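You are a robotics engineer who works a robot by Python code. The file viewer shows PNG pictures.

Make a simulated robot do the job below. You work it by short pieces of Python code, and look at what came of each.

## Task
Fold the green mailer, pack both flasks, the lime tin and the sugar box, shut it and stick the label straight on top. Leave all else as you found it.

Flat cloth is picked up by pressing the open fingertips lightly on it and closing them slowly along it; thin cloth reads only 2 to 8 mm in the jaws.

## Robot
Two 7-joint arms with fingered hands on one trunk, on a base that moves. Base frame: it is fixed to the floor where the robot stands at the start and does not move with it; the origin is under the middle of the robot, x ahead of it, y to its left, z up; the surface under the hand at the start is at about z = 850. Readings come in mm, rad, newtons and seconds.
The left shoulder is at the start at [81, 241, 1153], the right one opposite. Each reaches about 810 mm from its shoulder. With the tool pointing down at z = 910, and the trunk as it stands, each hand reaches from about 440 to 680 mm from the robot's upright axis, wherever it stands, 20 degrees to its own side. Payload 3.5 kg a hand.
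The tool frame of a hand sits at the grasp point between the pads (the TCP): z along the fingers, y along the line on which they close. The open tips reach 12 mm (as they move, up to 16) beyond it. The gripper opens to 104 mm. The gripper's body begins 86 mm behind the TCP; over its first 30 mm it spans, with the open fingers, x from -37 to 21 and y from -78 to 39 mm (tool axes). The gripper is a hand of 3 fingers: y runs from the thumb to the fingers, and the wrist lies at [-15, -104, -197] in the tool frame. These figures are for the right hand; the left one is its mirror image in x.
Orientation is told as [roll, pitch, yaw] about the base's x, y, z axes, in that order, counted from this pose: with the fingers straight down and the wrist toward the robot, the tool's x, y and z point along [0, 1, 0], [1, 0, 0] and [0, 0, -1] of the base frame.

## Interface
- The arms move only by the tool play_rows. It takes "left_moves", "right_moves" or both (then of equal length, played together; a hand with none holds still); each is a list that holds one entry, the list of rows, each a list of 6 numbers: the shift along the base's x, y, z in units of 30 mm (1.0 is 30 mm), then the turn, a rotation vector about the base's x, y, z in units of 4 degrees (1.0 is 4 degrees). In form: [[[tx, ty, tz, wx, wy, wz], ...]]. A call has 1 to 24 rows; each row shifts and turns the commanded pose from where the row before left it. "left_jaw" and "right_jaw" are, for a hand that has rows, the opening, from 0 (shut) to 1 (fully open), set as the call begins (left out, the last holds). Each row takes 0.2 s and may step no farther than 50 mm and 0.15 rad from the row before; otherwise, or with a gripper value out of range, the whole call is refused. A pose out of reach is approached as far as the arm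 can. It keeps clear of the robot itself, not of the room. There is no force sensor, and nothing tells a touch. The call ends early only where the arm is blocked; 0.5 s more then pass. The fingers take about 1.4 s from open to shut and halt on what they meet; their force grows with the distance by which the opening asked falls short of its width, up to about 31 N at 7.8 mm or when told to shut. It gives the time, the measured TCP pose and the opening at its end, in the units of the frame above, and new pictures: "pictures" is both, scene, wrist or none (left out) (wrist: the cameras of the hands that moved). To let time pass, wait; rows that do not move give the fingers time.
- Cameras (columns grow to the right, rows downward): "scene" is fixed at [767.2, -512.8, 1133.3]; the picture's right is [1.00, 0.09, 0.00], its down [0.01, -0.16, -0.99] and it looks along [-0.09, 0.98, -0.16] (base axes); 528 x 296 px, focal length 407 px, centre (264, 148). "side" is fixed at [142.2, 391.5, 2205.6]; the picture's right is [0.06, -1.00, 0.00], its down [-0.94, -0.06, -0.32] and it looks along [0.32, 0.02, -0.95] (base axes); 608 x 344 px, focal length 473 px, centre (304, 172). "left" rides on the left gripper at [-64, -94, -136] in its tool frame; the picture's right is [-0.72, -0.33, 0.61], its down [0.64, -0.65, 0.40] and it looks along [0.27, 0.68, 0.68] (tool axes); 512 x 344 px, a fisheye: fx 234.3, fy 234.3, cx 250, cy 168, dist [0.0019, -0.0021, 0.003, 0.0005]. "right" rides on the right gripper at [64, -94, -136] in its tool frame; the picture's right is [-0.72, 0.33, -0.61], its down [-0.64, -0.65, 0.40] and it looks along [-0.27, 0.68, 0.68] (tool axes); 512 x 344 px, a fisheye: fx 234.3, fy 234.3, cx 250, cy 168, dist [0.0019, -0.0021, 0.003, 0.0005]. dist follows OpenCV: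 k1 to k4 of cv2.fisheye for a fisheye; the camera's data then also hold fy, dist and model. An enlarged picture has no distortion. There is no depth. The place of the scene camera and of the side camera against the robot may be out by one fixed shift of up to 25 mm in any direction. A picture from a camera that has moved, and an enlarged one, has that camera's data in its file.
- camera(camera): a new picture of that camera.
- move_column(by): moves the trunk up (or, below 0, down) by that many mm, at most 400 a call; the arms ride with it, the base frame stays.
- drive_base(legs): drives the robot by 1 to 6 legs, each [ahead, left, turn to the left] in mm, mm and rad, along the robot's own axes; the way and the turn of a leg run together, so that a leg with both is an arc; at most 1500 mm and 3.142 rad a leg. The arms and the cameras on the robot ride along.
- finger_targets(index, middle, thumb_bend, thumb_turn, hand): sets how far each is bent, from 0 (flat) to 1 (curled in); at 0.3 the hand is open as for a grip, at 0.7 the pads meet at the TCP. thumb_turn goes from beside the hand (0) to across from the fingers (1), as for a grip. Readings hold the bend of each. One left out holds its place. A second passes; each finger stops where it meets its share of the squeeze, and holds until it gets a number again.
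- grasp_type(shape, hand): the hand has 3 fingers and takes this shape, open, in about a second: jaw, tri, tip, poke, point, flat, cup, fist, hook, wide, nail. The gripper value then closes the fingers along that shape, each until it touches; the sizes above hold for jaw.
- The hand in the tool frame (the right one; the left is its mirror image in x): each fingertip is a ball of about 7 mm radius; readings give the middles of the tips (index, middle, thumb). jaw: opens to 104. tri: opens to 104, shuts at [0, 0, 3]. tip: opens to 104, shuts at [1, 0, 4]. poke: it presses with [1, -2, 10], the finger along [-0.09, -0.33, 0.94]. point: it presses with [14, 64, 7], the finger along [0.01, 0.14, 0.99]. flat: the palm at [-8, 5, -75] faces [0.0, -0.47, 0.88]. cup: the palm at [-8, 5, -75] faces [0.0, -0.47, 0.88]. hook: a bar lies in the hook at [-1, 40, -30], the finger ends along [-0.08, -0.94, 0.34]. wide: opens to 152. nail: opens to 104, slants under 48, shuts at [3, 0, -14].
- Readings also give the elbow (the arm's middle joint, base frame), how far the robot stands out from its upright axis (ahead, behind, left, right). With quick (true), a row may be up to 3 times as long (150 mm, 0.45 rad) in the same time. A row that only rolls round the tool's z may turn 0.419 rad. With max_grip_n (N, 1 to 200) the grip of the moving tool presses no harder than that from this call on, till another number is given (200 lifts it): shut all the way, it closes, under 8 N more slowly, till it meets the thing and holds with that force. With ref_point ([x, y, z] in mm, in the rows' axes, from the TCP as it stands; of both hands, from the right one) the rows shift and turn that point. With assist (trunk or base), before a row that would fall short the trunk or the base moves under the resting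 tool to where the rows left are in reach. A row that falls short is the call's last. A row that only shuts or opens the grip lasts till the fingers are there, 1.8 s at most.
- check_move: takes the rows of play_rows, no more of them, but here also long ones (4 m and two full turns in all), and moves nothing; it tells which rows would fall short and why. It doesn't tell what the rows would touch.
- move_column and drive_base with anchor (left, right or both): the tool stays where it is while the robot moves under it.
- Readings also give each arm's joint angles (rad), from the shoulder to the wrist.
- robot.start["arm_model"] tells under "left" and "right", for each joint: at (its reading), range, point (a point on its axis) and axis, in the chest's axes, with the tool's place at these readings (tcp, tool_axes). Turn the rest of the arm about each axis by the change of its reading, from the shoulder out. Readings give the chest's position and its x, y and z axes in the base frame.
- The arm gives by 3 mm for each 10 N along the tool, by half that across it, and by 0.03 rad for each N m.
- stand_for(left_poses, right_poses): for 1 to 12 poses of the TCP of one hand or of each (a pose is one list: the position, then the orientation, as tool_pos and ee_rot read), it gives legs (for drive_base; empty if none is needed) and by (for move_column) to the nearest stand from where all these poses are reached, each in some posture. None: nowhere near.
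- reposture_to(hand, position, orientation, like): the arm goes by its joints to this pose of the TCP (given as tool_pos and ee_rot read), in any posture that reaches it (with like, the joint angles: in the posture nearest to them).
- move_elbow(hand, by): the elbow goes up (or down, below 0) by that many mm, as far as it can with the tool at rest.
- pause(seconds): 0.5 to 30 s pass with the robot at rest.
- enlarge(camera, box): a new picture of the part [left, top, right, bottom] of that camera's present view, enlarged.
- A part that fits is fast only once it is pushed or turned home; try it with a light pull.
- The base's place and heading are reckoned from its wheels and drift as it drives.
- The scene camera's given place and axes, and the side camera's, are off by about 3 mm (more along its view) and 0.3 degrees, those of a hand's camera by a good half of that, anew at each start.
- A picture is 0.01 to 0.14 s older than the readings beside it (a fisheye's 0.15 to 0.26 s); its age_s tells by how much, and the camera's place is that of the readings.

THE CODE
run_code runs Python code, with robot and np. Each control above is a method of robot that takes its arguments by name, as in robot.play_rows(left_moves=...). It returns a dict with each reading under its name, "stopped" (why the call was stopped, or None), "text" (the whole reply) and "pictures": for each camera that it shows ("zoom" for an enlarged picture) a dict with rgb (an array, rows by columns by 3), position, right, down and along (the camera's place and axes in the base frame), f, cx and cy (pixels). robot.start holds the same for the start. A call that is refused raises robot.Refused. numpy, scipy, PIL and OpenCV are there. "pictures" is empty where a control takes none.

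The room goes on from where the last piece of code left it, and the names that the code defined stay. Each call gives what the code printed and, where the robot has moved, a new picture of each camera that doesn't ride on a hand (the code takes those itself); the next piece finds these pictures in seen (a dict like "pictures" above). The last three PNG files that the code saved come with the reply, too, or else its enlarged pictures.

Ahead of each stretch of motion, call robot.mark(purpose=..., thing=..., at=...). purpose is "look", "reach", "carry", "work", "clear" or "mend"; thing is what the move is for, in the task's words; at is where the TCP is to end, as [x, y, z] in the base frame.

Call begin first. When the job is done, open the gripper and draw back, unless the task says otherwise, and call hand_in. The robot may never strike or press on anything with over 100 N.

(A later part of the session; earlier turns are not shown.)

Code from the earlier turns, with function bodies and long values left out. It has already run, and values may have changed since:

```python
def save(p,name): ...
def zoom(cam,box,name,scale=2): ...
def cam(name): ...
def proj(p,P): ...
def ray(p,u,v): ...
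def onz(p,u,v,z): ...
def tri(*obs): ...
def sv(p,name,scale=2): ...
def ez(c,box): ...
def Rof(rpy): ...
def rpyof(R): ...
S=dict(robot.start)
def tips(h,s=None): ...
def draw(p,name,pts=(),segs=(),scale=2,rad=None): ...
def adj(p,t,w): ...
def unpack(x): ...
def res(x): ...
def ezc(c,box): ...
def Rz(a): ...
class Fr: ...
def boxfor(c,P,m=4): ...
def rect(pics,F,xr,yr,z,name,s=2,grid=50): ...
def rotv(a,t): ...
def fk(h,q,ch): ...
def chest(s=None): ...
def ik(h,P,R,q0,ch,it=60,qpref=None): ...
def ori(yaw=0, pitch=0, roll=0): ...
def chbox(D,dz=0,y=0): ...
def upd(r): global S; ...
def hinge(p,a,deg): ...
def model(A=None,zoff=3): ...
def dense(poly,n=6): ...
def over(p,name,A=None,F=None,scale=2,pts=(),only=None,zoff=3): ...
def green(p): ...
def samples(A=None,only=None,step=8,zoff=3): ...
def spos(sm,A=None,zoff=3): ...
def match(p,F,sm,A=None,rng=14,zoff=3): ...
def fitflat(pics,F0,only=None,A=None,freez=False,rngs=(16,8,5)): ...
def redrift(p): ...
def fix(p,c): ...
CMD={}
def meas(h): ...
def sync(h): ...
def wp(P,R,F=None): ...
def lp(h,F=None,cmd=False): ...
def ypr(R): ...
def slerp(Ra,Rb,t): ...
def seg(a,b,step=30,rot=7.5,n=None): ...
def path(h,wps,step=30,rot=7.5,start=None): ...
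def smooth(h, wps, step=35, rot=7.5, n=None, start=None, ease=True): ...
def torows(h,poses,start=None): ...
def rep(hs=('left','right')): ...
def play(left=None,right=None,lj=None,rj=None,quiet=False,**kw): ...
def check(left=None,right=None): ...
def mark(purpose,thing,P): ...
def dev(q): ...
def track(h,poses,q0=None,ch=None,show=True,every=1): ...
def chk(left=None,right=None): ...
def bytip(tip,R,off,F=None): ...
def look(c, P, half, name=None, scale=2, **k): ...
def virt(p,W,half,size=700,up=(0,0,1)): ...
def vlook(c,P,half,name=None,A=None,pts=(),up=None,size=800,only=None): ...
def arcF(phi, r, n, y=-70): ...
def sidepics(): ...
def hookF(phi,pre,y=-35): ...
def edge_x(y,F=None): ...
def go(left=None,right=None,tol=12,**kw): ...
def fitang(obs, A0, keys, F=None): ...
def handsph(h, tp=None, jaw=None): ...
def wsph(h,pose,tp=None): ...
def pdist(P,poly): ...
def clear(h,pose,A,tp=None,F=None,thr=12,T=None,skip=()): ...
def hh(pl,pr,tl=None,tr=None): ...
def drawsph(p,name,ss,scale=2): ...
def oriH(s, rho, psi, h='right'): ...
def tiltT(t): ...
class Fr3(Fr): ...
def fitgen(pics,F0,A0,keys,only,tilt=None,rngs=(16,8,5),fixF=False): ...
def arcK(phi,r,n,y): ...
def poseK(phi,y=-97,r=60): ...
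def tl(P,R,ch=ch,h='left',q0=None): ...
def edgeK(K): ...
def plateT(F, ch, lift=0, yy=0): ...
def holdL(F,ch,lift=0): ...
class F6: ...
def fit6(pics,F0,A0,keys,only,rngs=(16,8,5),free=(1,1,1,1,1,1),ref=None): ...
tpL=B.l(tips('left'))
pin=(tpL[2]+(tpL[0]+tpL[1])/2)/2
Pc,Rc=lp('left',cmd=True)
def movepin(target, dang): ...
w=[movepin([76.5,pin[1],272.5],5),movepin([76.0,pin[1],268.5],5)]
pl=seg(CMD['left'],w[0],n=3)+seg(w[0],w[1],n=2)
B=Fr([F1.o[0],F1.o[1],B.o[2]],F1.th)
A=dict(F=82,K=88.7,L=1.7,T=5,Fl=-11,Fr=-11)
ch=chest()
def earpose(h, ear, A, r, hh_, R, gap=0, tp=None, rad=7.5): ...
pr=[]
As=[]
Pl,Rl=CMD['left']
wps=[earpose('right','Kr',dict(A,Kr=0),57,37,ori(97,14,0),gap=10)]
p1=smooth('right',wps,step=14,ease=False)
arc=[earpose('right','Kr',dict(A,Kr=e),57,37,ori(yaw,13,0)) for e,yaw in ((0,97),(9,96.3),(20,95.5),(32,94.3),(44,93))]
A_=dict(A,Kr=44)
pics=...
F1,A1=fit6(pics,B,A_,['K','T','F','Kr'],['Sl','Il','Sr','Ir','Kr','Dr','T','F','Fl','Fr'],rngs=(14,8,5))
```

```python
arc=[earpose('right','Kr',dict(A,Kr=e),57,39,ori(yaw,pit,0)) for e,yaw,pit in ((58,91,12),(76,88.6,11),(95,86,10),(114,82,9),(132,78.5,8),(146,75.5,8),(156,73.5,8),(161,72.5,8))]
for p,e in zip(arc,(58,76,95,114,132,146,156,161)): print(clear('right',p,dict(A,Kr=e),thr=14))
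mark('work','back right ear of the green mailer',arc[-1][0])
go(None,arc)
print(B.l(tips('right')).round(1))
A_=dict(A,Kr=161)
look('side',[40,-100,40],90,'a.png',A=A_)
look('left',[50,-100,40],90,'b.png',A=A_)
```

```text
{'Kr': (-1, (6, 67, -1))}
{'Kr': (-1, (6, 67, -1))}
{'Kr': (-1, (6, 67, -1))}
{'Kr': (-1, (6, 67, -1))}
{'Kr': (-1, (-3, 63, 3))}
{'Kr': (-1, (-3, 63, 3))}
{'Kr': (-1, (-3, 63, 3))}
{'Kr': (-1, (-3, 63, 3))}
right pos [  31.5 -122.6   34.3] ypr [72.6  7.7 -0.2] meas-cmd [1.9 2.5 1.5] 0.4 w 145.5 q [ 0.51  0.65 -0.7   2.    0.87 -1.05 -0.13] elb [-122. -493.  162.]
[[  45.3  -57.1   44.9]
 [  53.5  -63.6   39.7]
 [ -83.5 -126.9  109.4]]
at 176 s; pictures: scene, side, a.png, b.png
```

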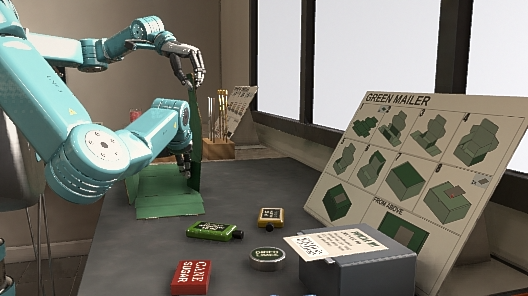

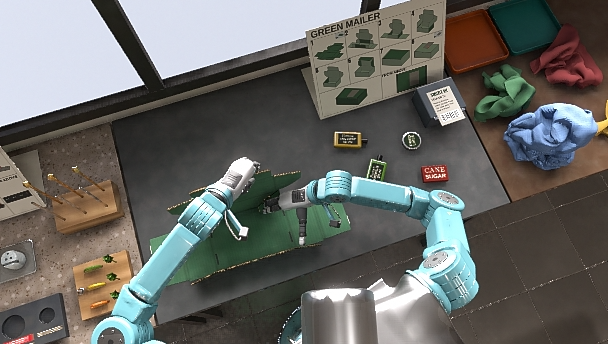

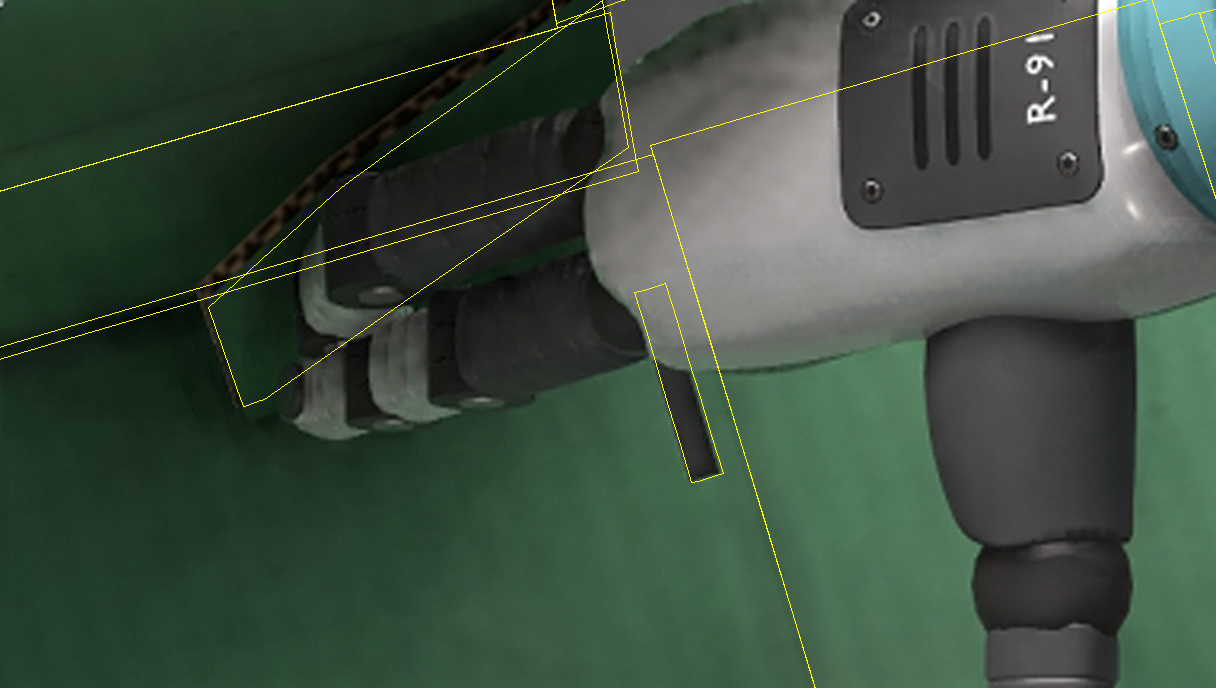

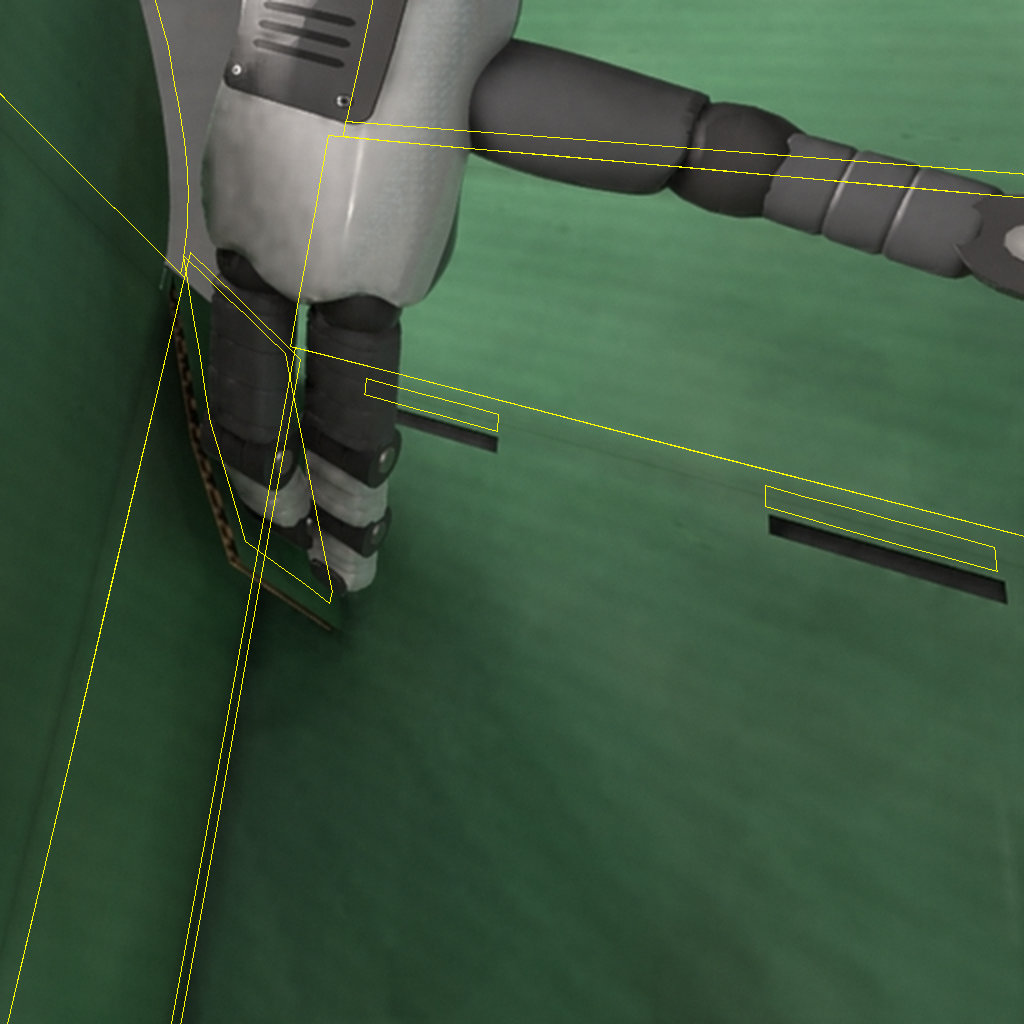

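```python
A=dict(F=82,K=88.6,L=1.7,T=5.5,Fl=-11,Fr=-11,Kr=88)
MIDR=np.array([1.5,65,1.])
wps=[bytip([18,-112,42],ori(80,10,0),MIDR),bytip([-25,-180,36],ori(88,13,0),MIDR),bytip([-90,-208,26],ori(92,15,0),MIDR),bytip([-121,-196,20],ori(92,16,0),MIDR),earpose('right','Fr',A,58,16,ori(91,16,0),gap=10)]
pr=smooth('right',wps,step=32)
for p in pr: print(B.l(p[0]+p[1]@MIDR).round(0),clear('right',p,A,thr=12))
print(chk(None,pr))
arc=[]
for e,yaw,h_ in ((-11,91,16),(0,91,16),(15,91,16),(32,91,17),(50,91,20),(70,91,23),(90,92,25),(110,93,25),(128,94,24),(142,95,23),(152,96,22)):
    A_=dict(A,Fr=e,F=84);p=earpose('right','Fr',A_,56,h_,ori(yaw,14,0));arc.append(p)
    print(e,B.l(p[0]+p[1]@MIDR).round(0),clear('right',p,A_,thr=12))
print(chk(None,pr+arc))
```

```text
[ 37. -81.  42.] {'Kr': (0, (-8, 48, -47))}
[  21. -107.   42.] {'Kr': (-10, (8, 58, -21))}
[   5. -134.   41.] {'Kr': (7, (6, 67, -1))}
[ -11. -161.   39.] {}
[ -28. -183.   35.] {}
[ -55. -202.   31.] {}
[ -86. -209.   27.] {}
[-115. -198.   22.] {'table': (11, (-3, 63, 3))}
[-119. -182.   16.] {'Fr': (9, (-5, 58, -17)), 'table': (4, (-3, 63, 3))}
[-113. -166.   12.] {'Fr': (-4, (-7, 53, -38)), 'table': (1, (-3, 63, 3))}
every row is in reach
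-11 [-102. -165.   15.] {'Fr': (-11, (-6, 55, -28)), 'table': (4, (-3, 63, 3))}
0 [ -92. -169.   16.] {'Fr': (-8, (-6, 55, -28)), 'Sr': (5, (-3, 63, 3)), 'table': (5, (-3, 63, 3))}
15 [ -76. -171.   17.] {'Fr': (-4, (-6, 55, -28)), 'Sr': (3, (-3, 63, 3)), 'table': (6, (-3, 63, 3))}
32 [ -59. -167.   20.] {'Fr': (-1, (-3, 63, 3)), 'Sr': (6, (-3, 63, 3)), 'table': (9, (-3, 63, 3))}
50 [ -43. -157.   25.] {'Fr': (-1, (-3, 63, 3)), 'Sr': (11, (-3, 63, 3))}
70 [ -30. -141.   29.] {'Fr': (-1, (-3, 63, 3))}
90 [ -23. -124.   32.] {'Fr': (-1, (6, 67, -1))}
110 [ -23. -105.   32.] {'Fr': (-1, (6, 67, -1)), 'Kr': (9, (-6, 55, -28))}
128 [-27. -89.  31.] {'Fr': (-1, (6, 67, -1)), 'Kr': (11, (-8, 48, -47))}
142 [-34. -77.  29.] {'Fr': (-1, (6, 67, -1))}
152 [-41. -70.  27.] {'Fr': (-1, (6, 67, -1))}
every row is in reach
at 176 s; pictures: scene, side
```

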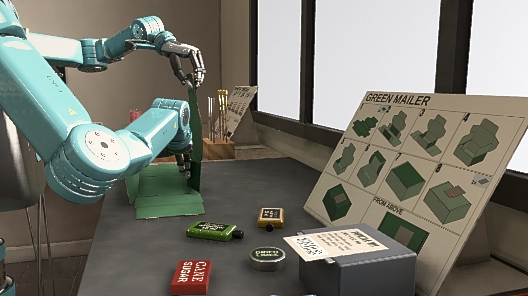

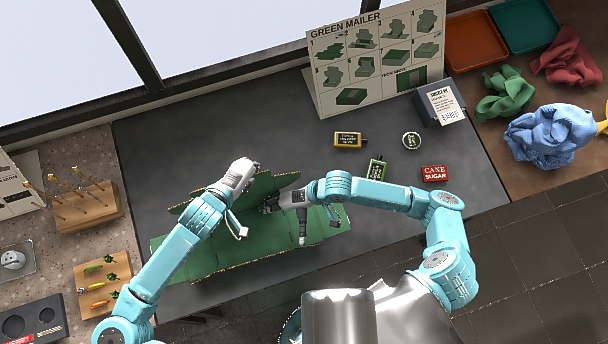

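```python
wps=[bytip([22,-112,42],ori(76,10,0),MIDR),bytip([-22,-182,36],ori(80,13,0),MIDR),bytip([-90,-210,27],ori(82,15,0),MIDR),bytip([-122,-199,21],ori(82,16,0),MIDR),earpose('right','Fr',A,63,19,ori(80,16,0),gap=9)]
pr=smooth('right',wps,step=32)
for p in pr: print(B.l(p[0]+p[1]@MIDR).round(0),clear('right',p,A,thr=12))
t=chk(None,pr);print(t)
mark('reach','front right ear of the green mailer',pr[-1][0])
go(None,pr)
print(B.l(tips('right')).round(1))
look('side',[0,-100,40],130,'a.png',A=A)
look('left',[0,-100,40],120,'b.png',A=A)
look('scene',[0,-120,40],140,'c.png',A=A)
```

```text
[ 39. -80.  41.] {'Kr': (0, (-8, 48, -47))}
[  26. -104.   42.] {'Kr': (-10, (-5, 58, -17))}
[  13. -129.   42.] {'Kr': (0, (6, 67, -1))}
[  -1. -153.   40.] {}
[ -17. -176.   37.] {}
[ -35. -194.   34.] {}
[ -62. -208.   31.] {}
[ -89. -210.   27.] {}
[-117. -201.   23.] {'table': (11, (-3, 63, 3))}
[-119. -186.   18.] {'table': (6, (-3, 63, 3))}
[-113. -171.   15.] {'Fr': (2, (-6, 55, -28)), 'table': (4, (-3, 63, 3))}
every row is in reach
right pos [-121.5 -232.4   -1.5] ypr [80.  15.6 -0.3] meas-cmd [0.8 0.4 0.2] 0.5 w 145.5 q [-0.26  1.13 -0.5   2.36  0.89 -0.44 -0.34] elb [-231. -636.  245.]
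[[-116.7 -166.9   19.2]
 [-107.6 -172.3   12.5]
 [-236.8 -261.4   67.4]]
at 178 s; pictures: scene, side, a.png, b.png, c.png
```

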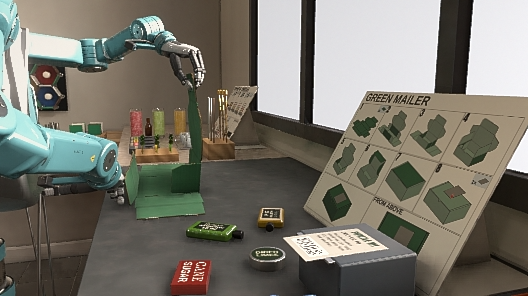

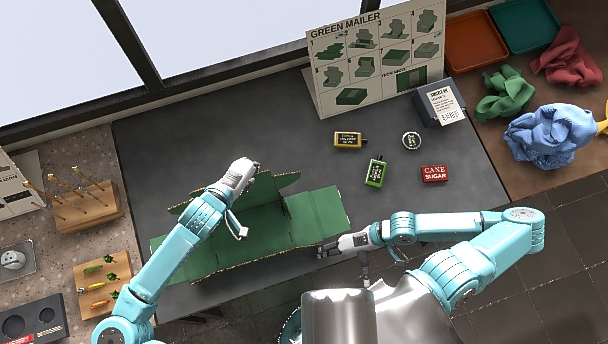

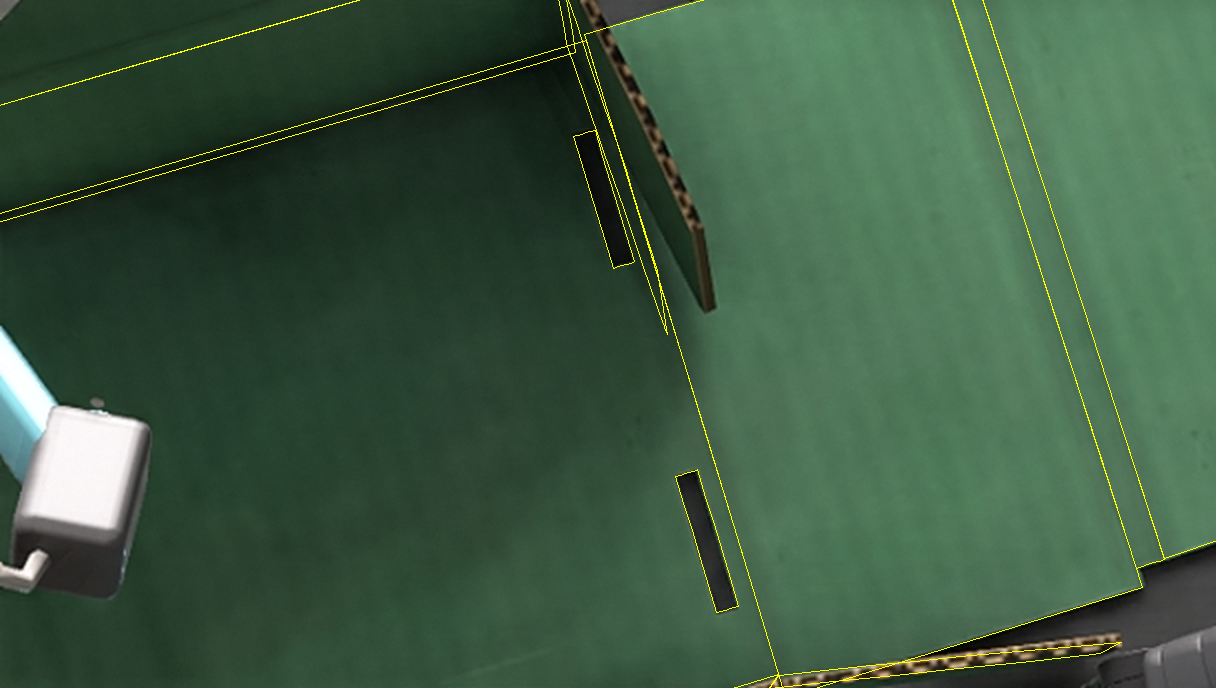

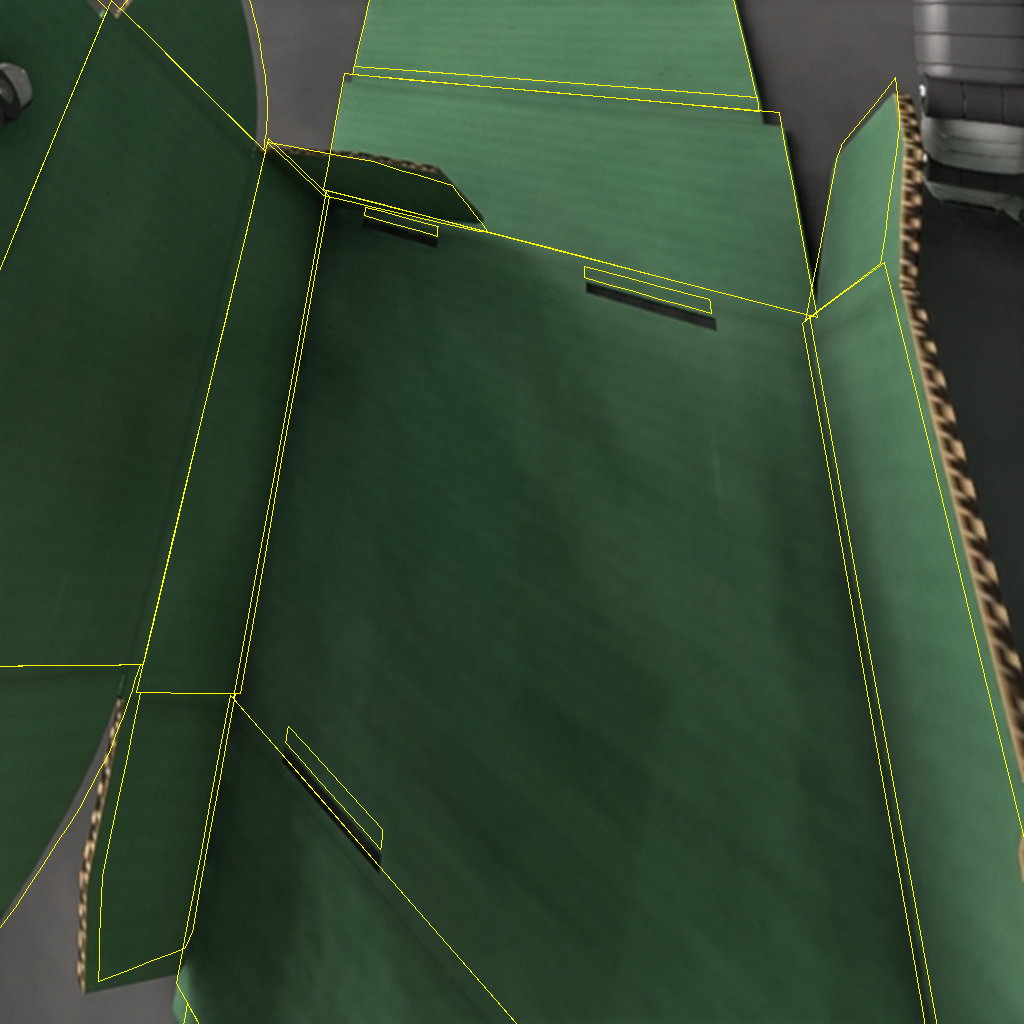

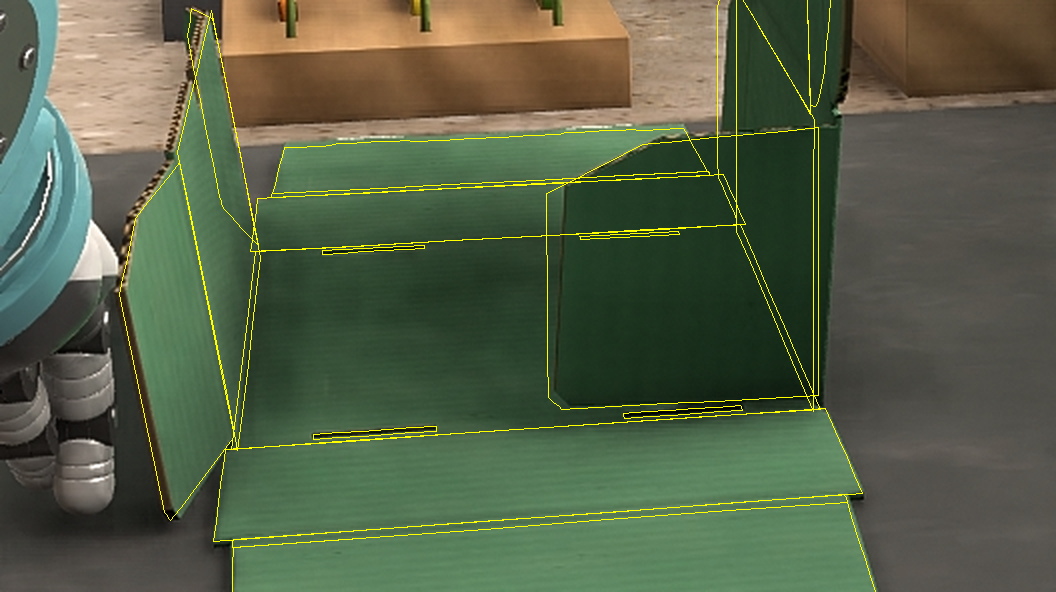

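```python
A['Kr']=80
arc=[]
for e,yaw,h_,r in ((-11,80,19,63),(2,80,19,62),(16,80.5,19,61),(32,81.5,19,59),(50,83,20,57)):
    A_=dict(A,Fr=e,F=84);p=earpose('right','Fr',A_,r,h_,ori(yaw,15,0));arc.append(p)
    print(e,B.l(p[0]+p[1]@MIDR).round(0),clear('right',p,A_,thr=12))
mark('work','front right ear of the green mailer',arc[-1][0])
go(None,arc)
A_=dict(A,Fr=50,F=84)
look('side',[-30,-120,40],130,'a.png',A=A_)
look('left',[-30,-100,40],120,'b.png',A=A_)
look('scene',[0,-120,40],140,'c.png',A=A_)
```

```text
-11 [-104. -173.   17.] {'Fr': (-5, (-5, 58, -17)), 'table': (6, (-3, 63, 3))}
2 [ -89. -176.   18.] {'Fr': (-3, (-5, 58, -17)), 'Sr': (6, (-3, 63, 3)), 'table': (7, (-3, 63, 3))}
16 [ -73. -176.   20.] {'Fr': (-1, (-4, 60, -7)), 'Sr': (6, (-3, 63, 3)), 'table': (9, (-3, 63, 3))}
32 [ -57. -170.   22.] {'Fr': (-1, (-3, 63, 3)), 'Sr': (8, (-3, 63, 3)), 'table': (11, (-3, 63, 3))}
50 [ -41. -158.   24.] {'Fr': (-1, (-3, 63, 3)), 'Sr': (10, (-3, 63, 3))}
right pos [ -48.4 -220.     7.6] ypr [83.1 14.6 -0.3] meas-cmd [-0.8  0.4 -1. ] 0.5 w 145.4 q [ 0.1   1.08 -0.59  2.18  1.27 -0.61 -0.58] elb [-185. -610.  230.]
at 180 s; pictures: scene, side, a.png, b.png, c.png
```

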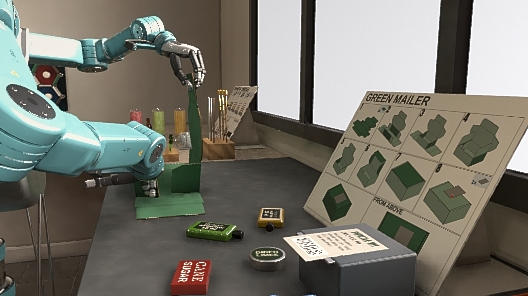

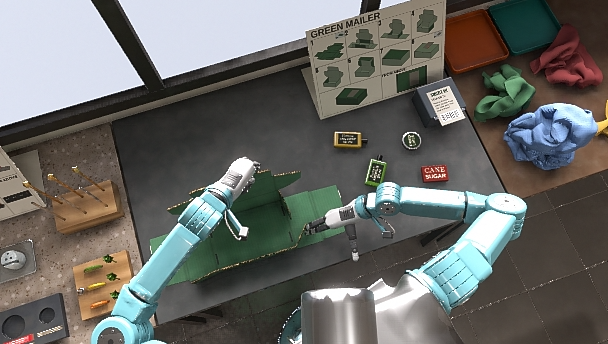

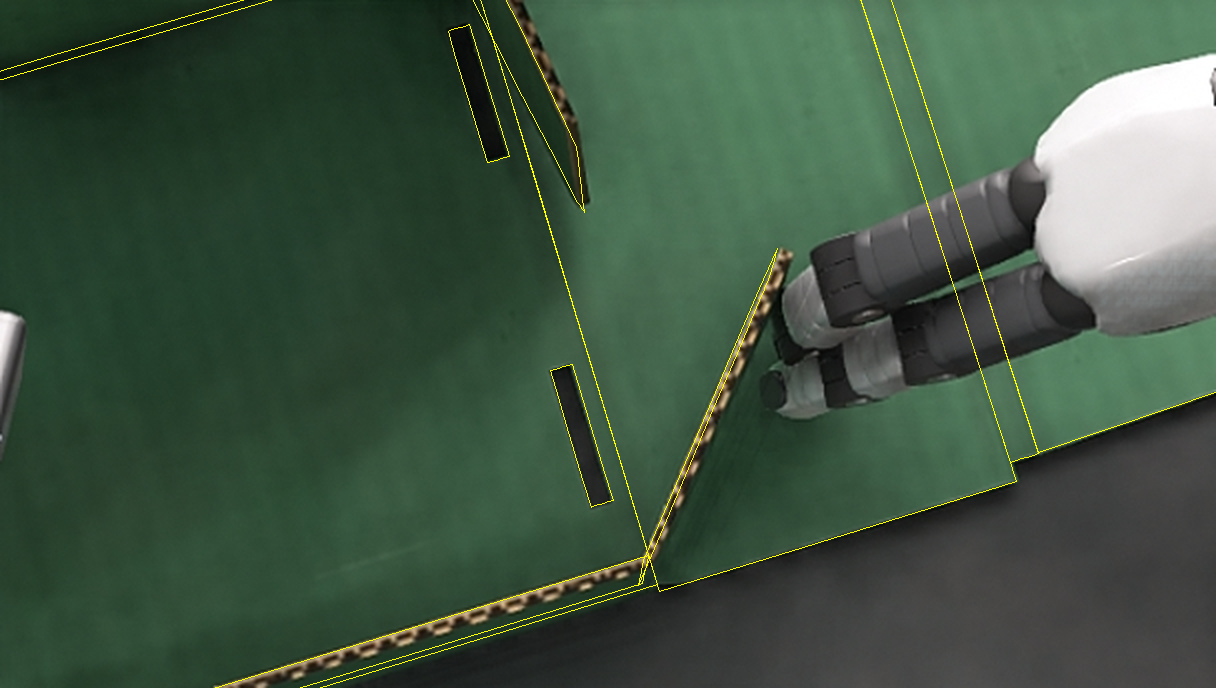

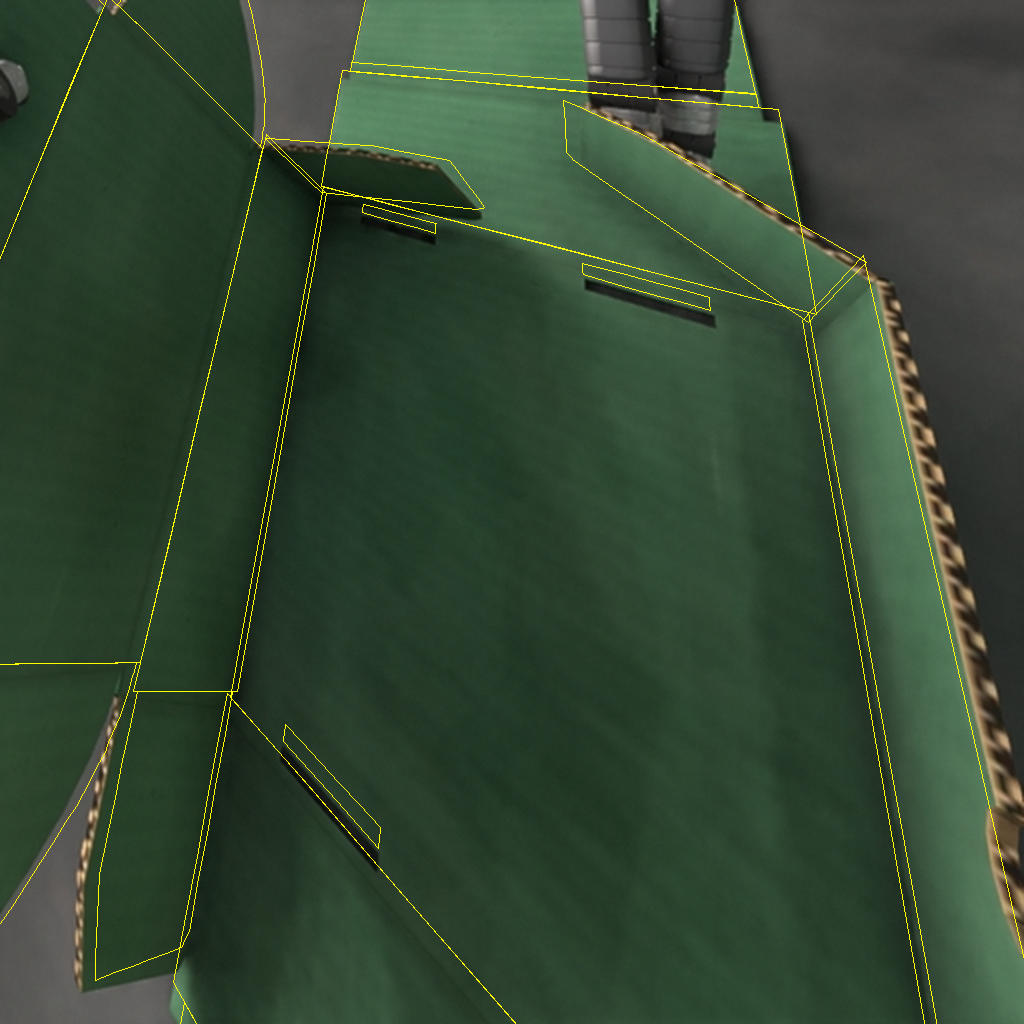

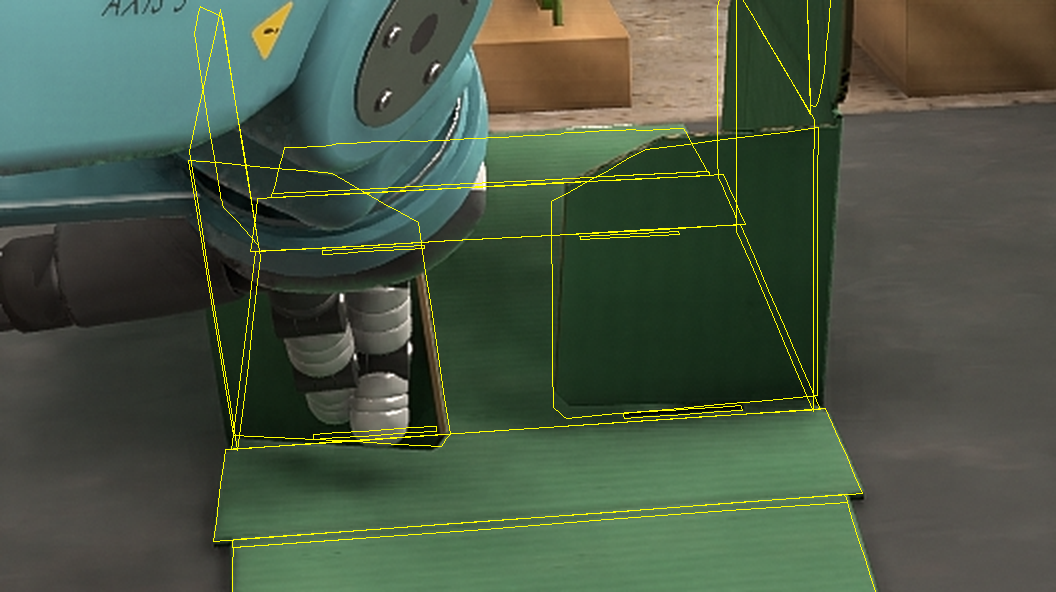

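```python
arc=[]
for e,yaw,h_,F_ in ((68,85,23,84),(88,87,25,83),(108,89,25,81),(126,91,25,79),(141,93,24,78),(152,95,23,77),(158,96,22,76)):
    A_=dict(A,Fr=e,F=F_);p=earpose('right','Fr',A_,55,h_,ori(yaw,12,0));arc.append(p)
    print(e,B.l(p[0]+p[1]@MIDR).round(0),clear('right',p,A_,thr=12))
mark('work','front right ear of the green mailer',arc[-1][0])
go(None,arc)
look('side',[-30,-100,40],130,'a.png',A=A_)
look('left',[-30,-100,40],120,'b.png',A=A_)
look('scene',[0,-120,40],140,'c.png',A=A_)
```

```text
68 [ -31. -143.   28.] {'Fr': (-1, (6, 68, -2))}
88 [ -25. -127.   32.] {'Fr': (-1, (6, 68, -2))}
108 [ -25. -108.   34.] {'Fr': (-1, (6, 68, -2))}
126 [-30. -92.  35.] {'Fr': (-1, (6, 68, -2))}
141 [-37. -79.  33.] {'Fr': (-1, (6, 68, -2))}
152 [-45. -71.  31.] {'Fr': (-1, (6, 68, -2))}
158 [-50. -68.  30.] {'Fr': (-1, (6, 68, -2))}
right pos [ -39.5 -129.3   16.9] ypr [95.8 11.8 -0.2] meas-cmd [ 1.9  1.7 -0.3] 0.4 w 145.5 q [ 0.46  0.75 -0.77  2.03  1.23 -0.96 -0.6 ] elb [-138. -519.  173.]
at 181 s; pictures: scene, side, a.png, b.png, c.png
```

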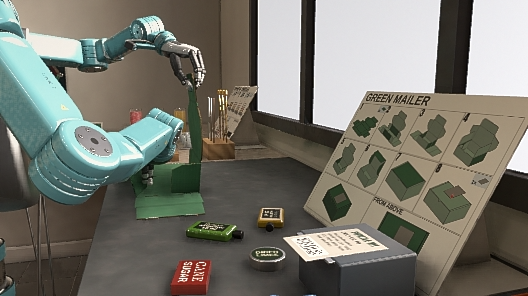

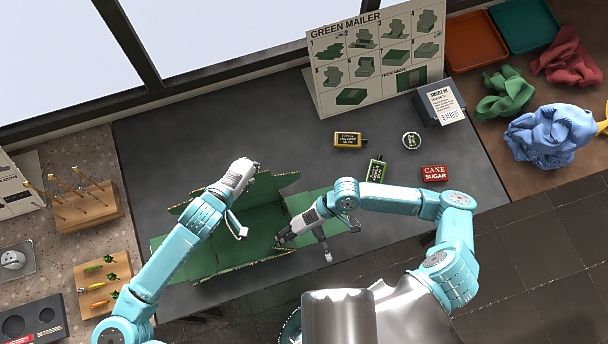

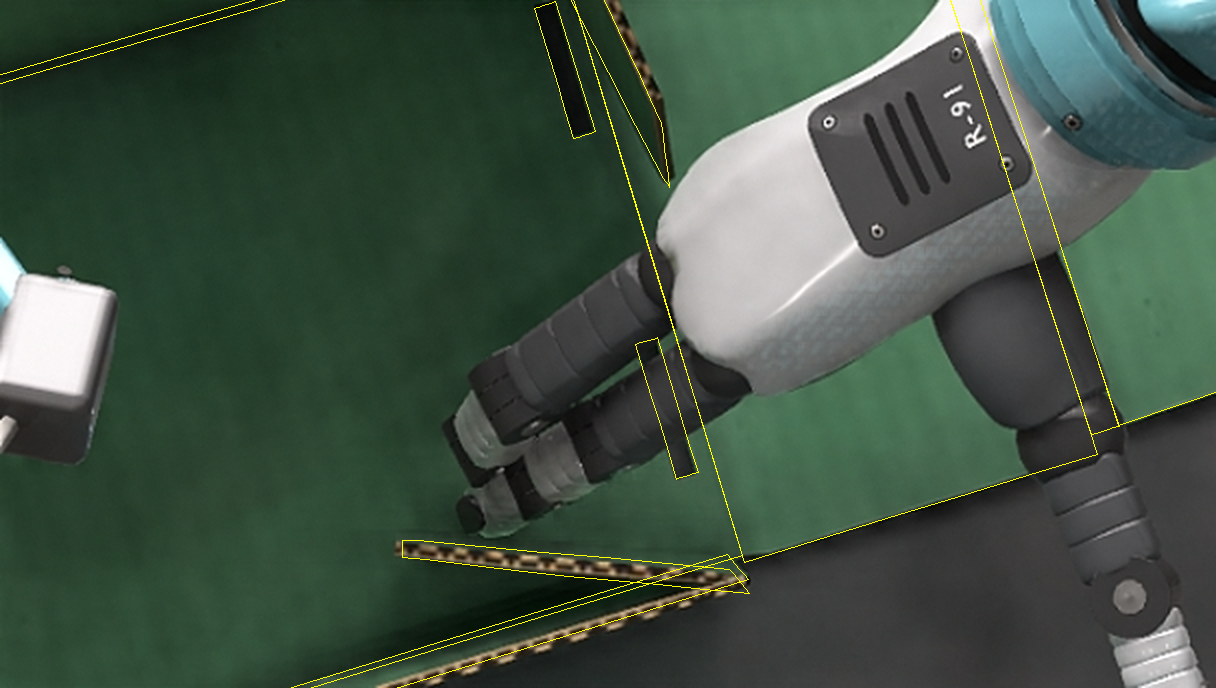

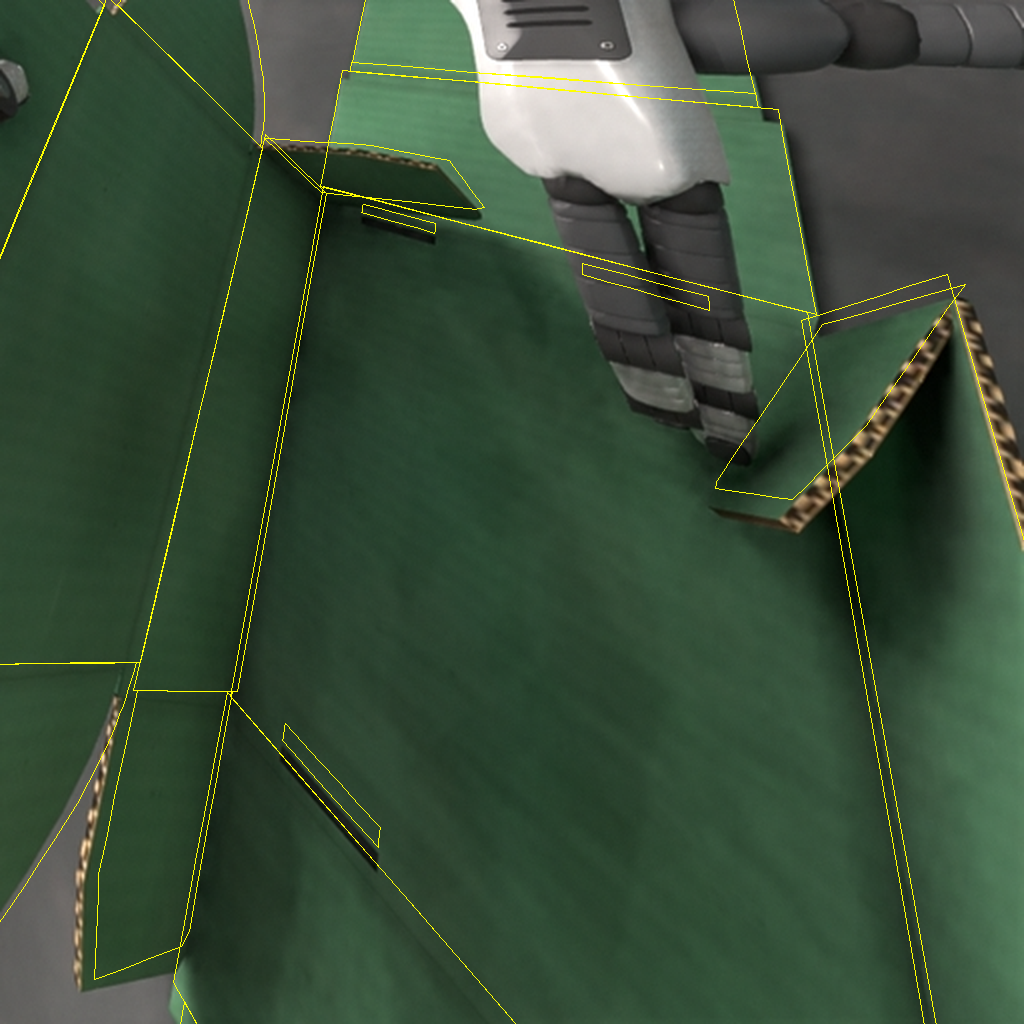

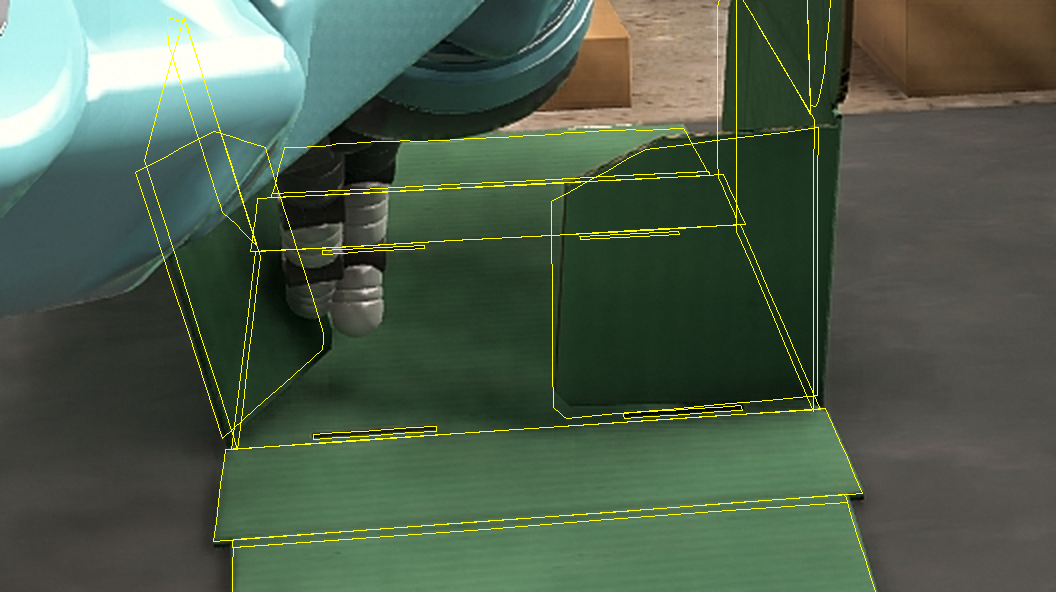

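```python
sd=fix(robot.start['pictures']['side'],'side')
ITEMS={n:onz(sd,u,v,849+21) for n,(u,v) in dict(green=(376,173),yellow=(349,140),tin=(412,141),sugar=(434,174)).items()}
for n,P in ITEMS.items(): print(n,B.l(P).round(0))
print('green corners',[B.l(onz(sd,u,v,870)).round(0) for u,v in((365,184),(381,187),(370,160),(386,163))])
A=dict(F=82,K=88.6,L=1.7,T=5.5,Fl=-11,Fr=78,Kr=80)
wps=[bytip([-30,-105,32],ori(94,14,0),MIDR),bytip([-14,-175,34],ori(92,18,0),MIDR),bytip([25,-265,30],ori(90,22,0),MIDR),bytip([45,-308,20],ori(90,24,0),MIDR)]
pr=smooth('right',wps,step=36)
for p in pr: print(B.l(p[0]+p[1]@MIDR).round(0),clear('right',p,A,thr=14))
print(chk(None,pr))
Lp=lp('left',cmd=True); print(Lp[0])
def rollL(deg,dz=6.2,base=None):
    P,R=base or Lp; Q=rotv([-1,0,0],np.radians(deg)); c=np.array([0,284,0.])
    return wp(c+Q@(P+[0,0,dz]-c),Q@R)
pl=[rollL(0,3),rollL(0)]+[rollL(d) for d in (0.8,2,3.2,4.4,5.2)]
print([B.l(p[0]).round(1) for p in pl]); print(chk(pl))
```

```text
green [  66. -407.   21.]
yellow [ 191. -364.   21.]
tin [ 131. -547.   21.]
sugar [  13. -571.   21.]
green corners [array([  44., -364.,   21.]), array([  21., -406.,   21.]), array([ 111., -403.,   21.]), array([  88., -446.,   21.])]
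[-38. -87.  31.] {'Fr': (-9, (11, 41, -58))}
[ -26. -117.   33.] {'Fr': (-10, (-6, 59, -18)), 'Kr': (13, (-7, 57, -29))}
[ -20. -149.   34.] {'Fr': (12, (6, 67, -1))}
[ -13. -180.   34.] {}
[  -1. -209.   33.] {}
[  12. -239.   32.] {}
[  26. -267.   30.] {}
[  39. -296.   24.] {'Ir': (13, (-4, 62, 2)), 'table': (13, (-4, 62, 2))}
[  45. -308.   20.] {'table': (9, (-4, 62, 2))}
every row is in reach
[ 76.376 -49.969 266.505]
[array([ 76.4, -50. , 269.5]), array([ 76.4, -50. , 272.7]), array([ 76.4, -46.1, 277.3]), array([ 76.4, -40.2, 284.2]), array([ 76.4, -34.2, 290.9]), array([ 76.4, -28.1, 297.5]), array([ 76.4, -23.9, 301.9])]
every row is in reach
at 181 s; pictures: scene, side
```

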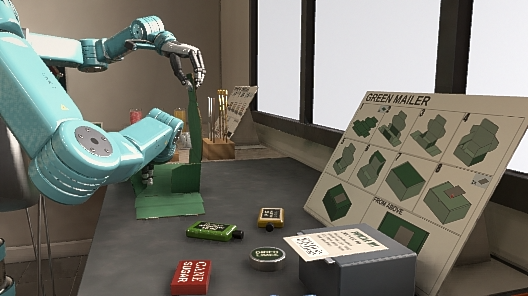

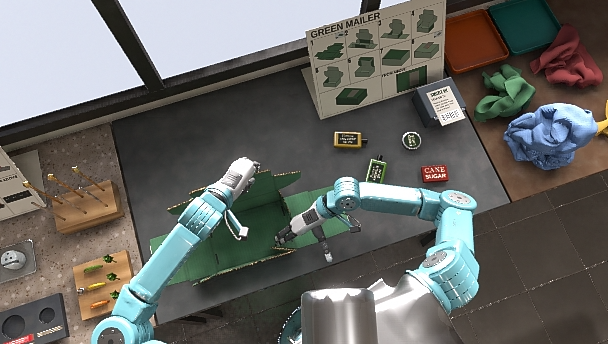

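```python
mark('reach','right side panel of the green mailer',pr[-1][0])
go([CMD['left']]*7+pl,pr)
print(S['left_fingertips'],B.l(tips('right')).round(1))
Q=rotv([-1,0,0],np.radians(5.2));c=np.array([0,284,0.])
F0=F6(B.w(c-Q@c),B.R@Q)
pics=[ezc('side',[140,220,280,310]),ezc('side',[250,150,380,260]),ezc('scene',[110,130,230,230]),ezc('scene',[130,60,260,140]),cam('right')]
F1,A1=fit6(pics,F0,A,['K','F'],['Sl','Il','Sr','Ir','Dr','T','F','Fl'],rngs=(20,14,8,5))
over(ezc('scene',[60,60,330,240]),'a.png',A=A1,F=F1);over(ezc('side',[130,110,400,310]),'b.png',A=A1,F=F1);over(pics[-1],'c.png',A=A1,F=F1)
print(B.l(F1.w([[71,-283,0],[-71,-283,0],[71,283,0],[-71,283,0]])).round(1))
```

```text
left pos [ 78.4 -24.  303.4] ypr [-42.2  21.8  -3.2] meas-cmd [ 2.1 -0.1  1.5] 0.5 w 8.3 q [ 1.57  0.55 -1.24  1.78  1.4  -0.84  0.22] elb [-223.  298.  365.]
right pos [  48.2 -367.4   -3.6] ypr [90.  23.5 -0.1] meas-cmd [1.7 0.4 1.9] 0.5 w 145.5 q [ 0.05  1.06 -0.24  1.49  2.2  -1.12 -1.68] elb [-186. -613.  231.]
[[-4.7, 6.3, -0.3], [10.5, -7.1, -0.7], [-5.6, -9.0, -0.1]] [[  41.2 -304.7   25.5]
 [  52.7 -309.    19.1]
 [ -60.  -425.1   58.4]]
pos [  5.9 -15.3  11.4] rot xyz [-7.97 -3.76  1.92] {'K': 85.9, 'F': 71.9} n [33, 48, 21, 27, 130] med 0.55
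[[  83.6 -293.1   55.2]
 [ -58.1 -297.9   45.9]
 [  69.9  267.3  -23.1]
 [ -71.7  262.5  -32.4]]
at 185 s; pictures: scene, side, a.png, b.png, c.png
```

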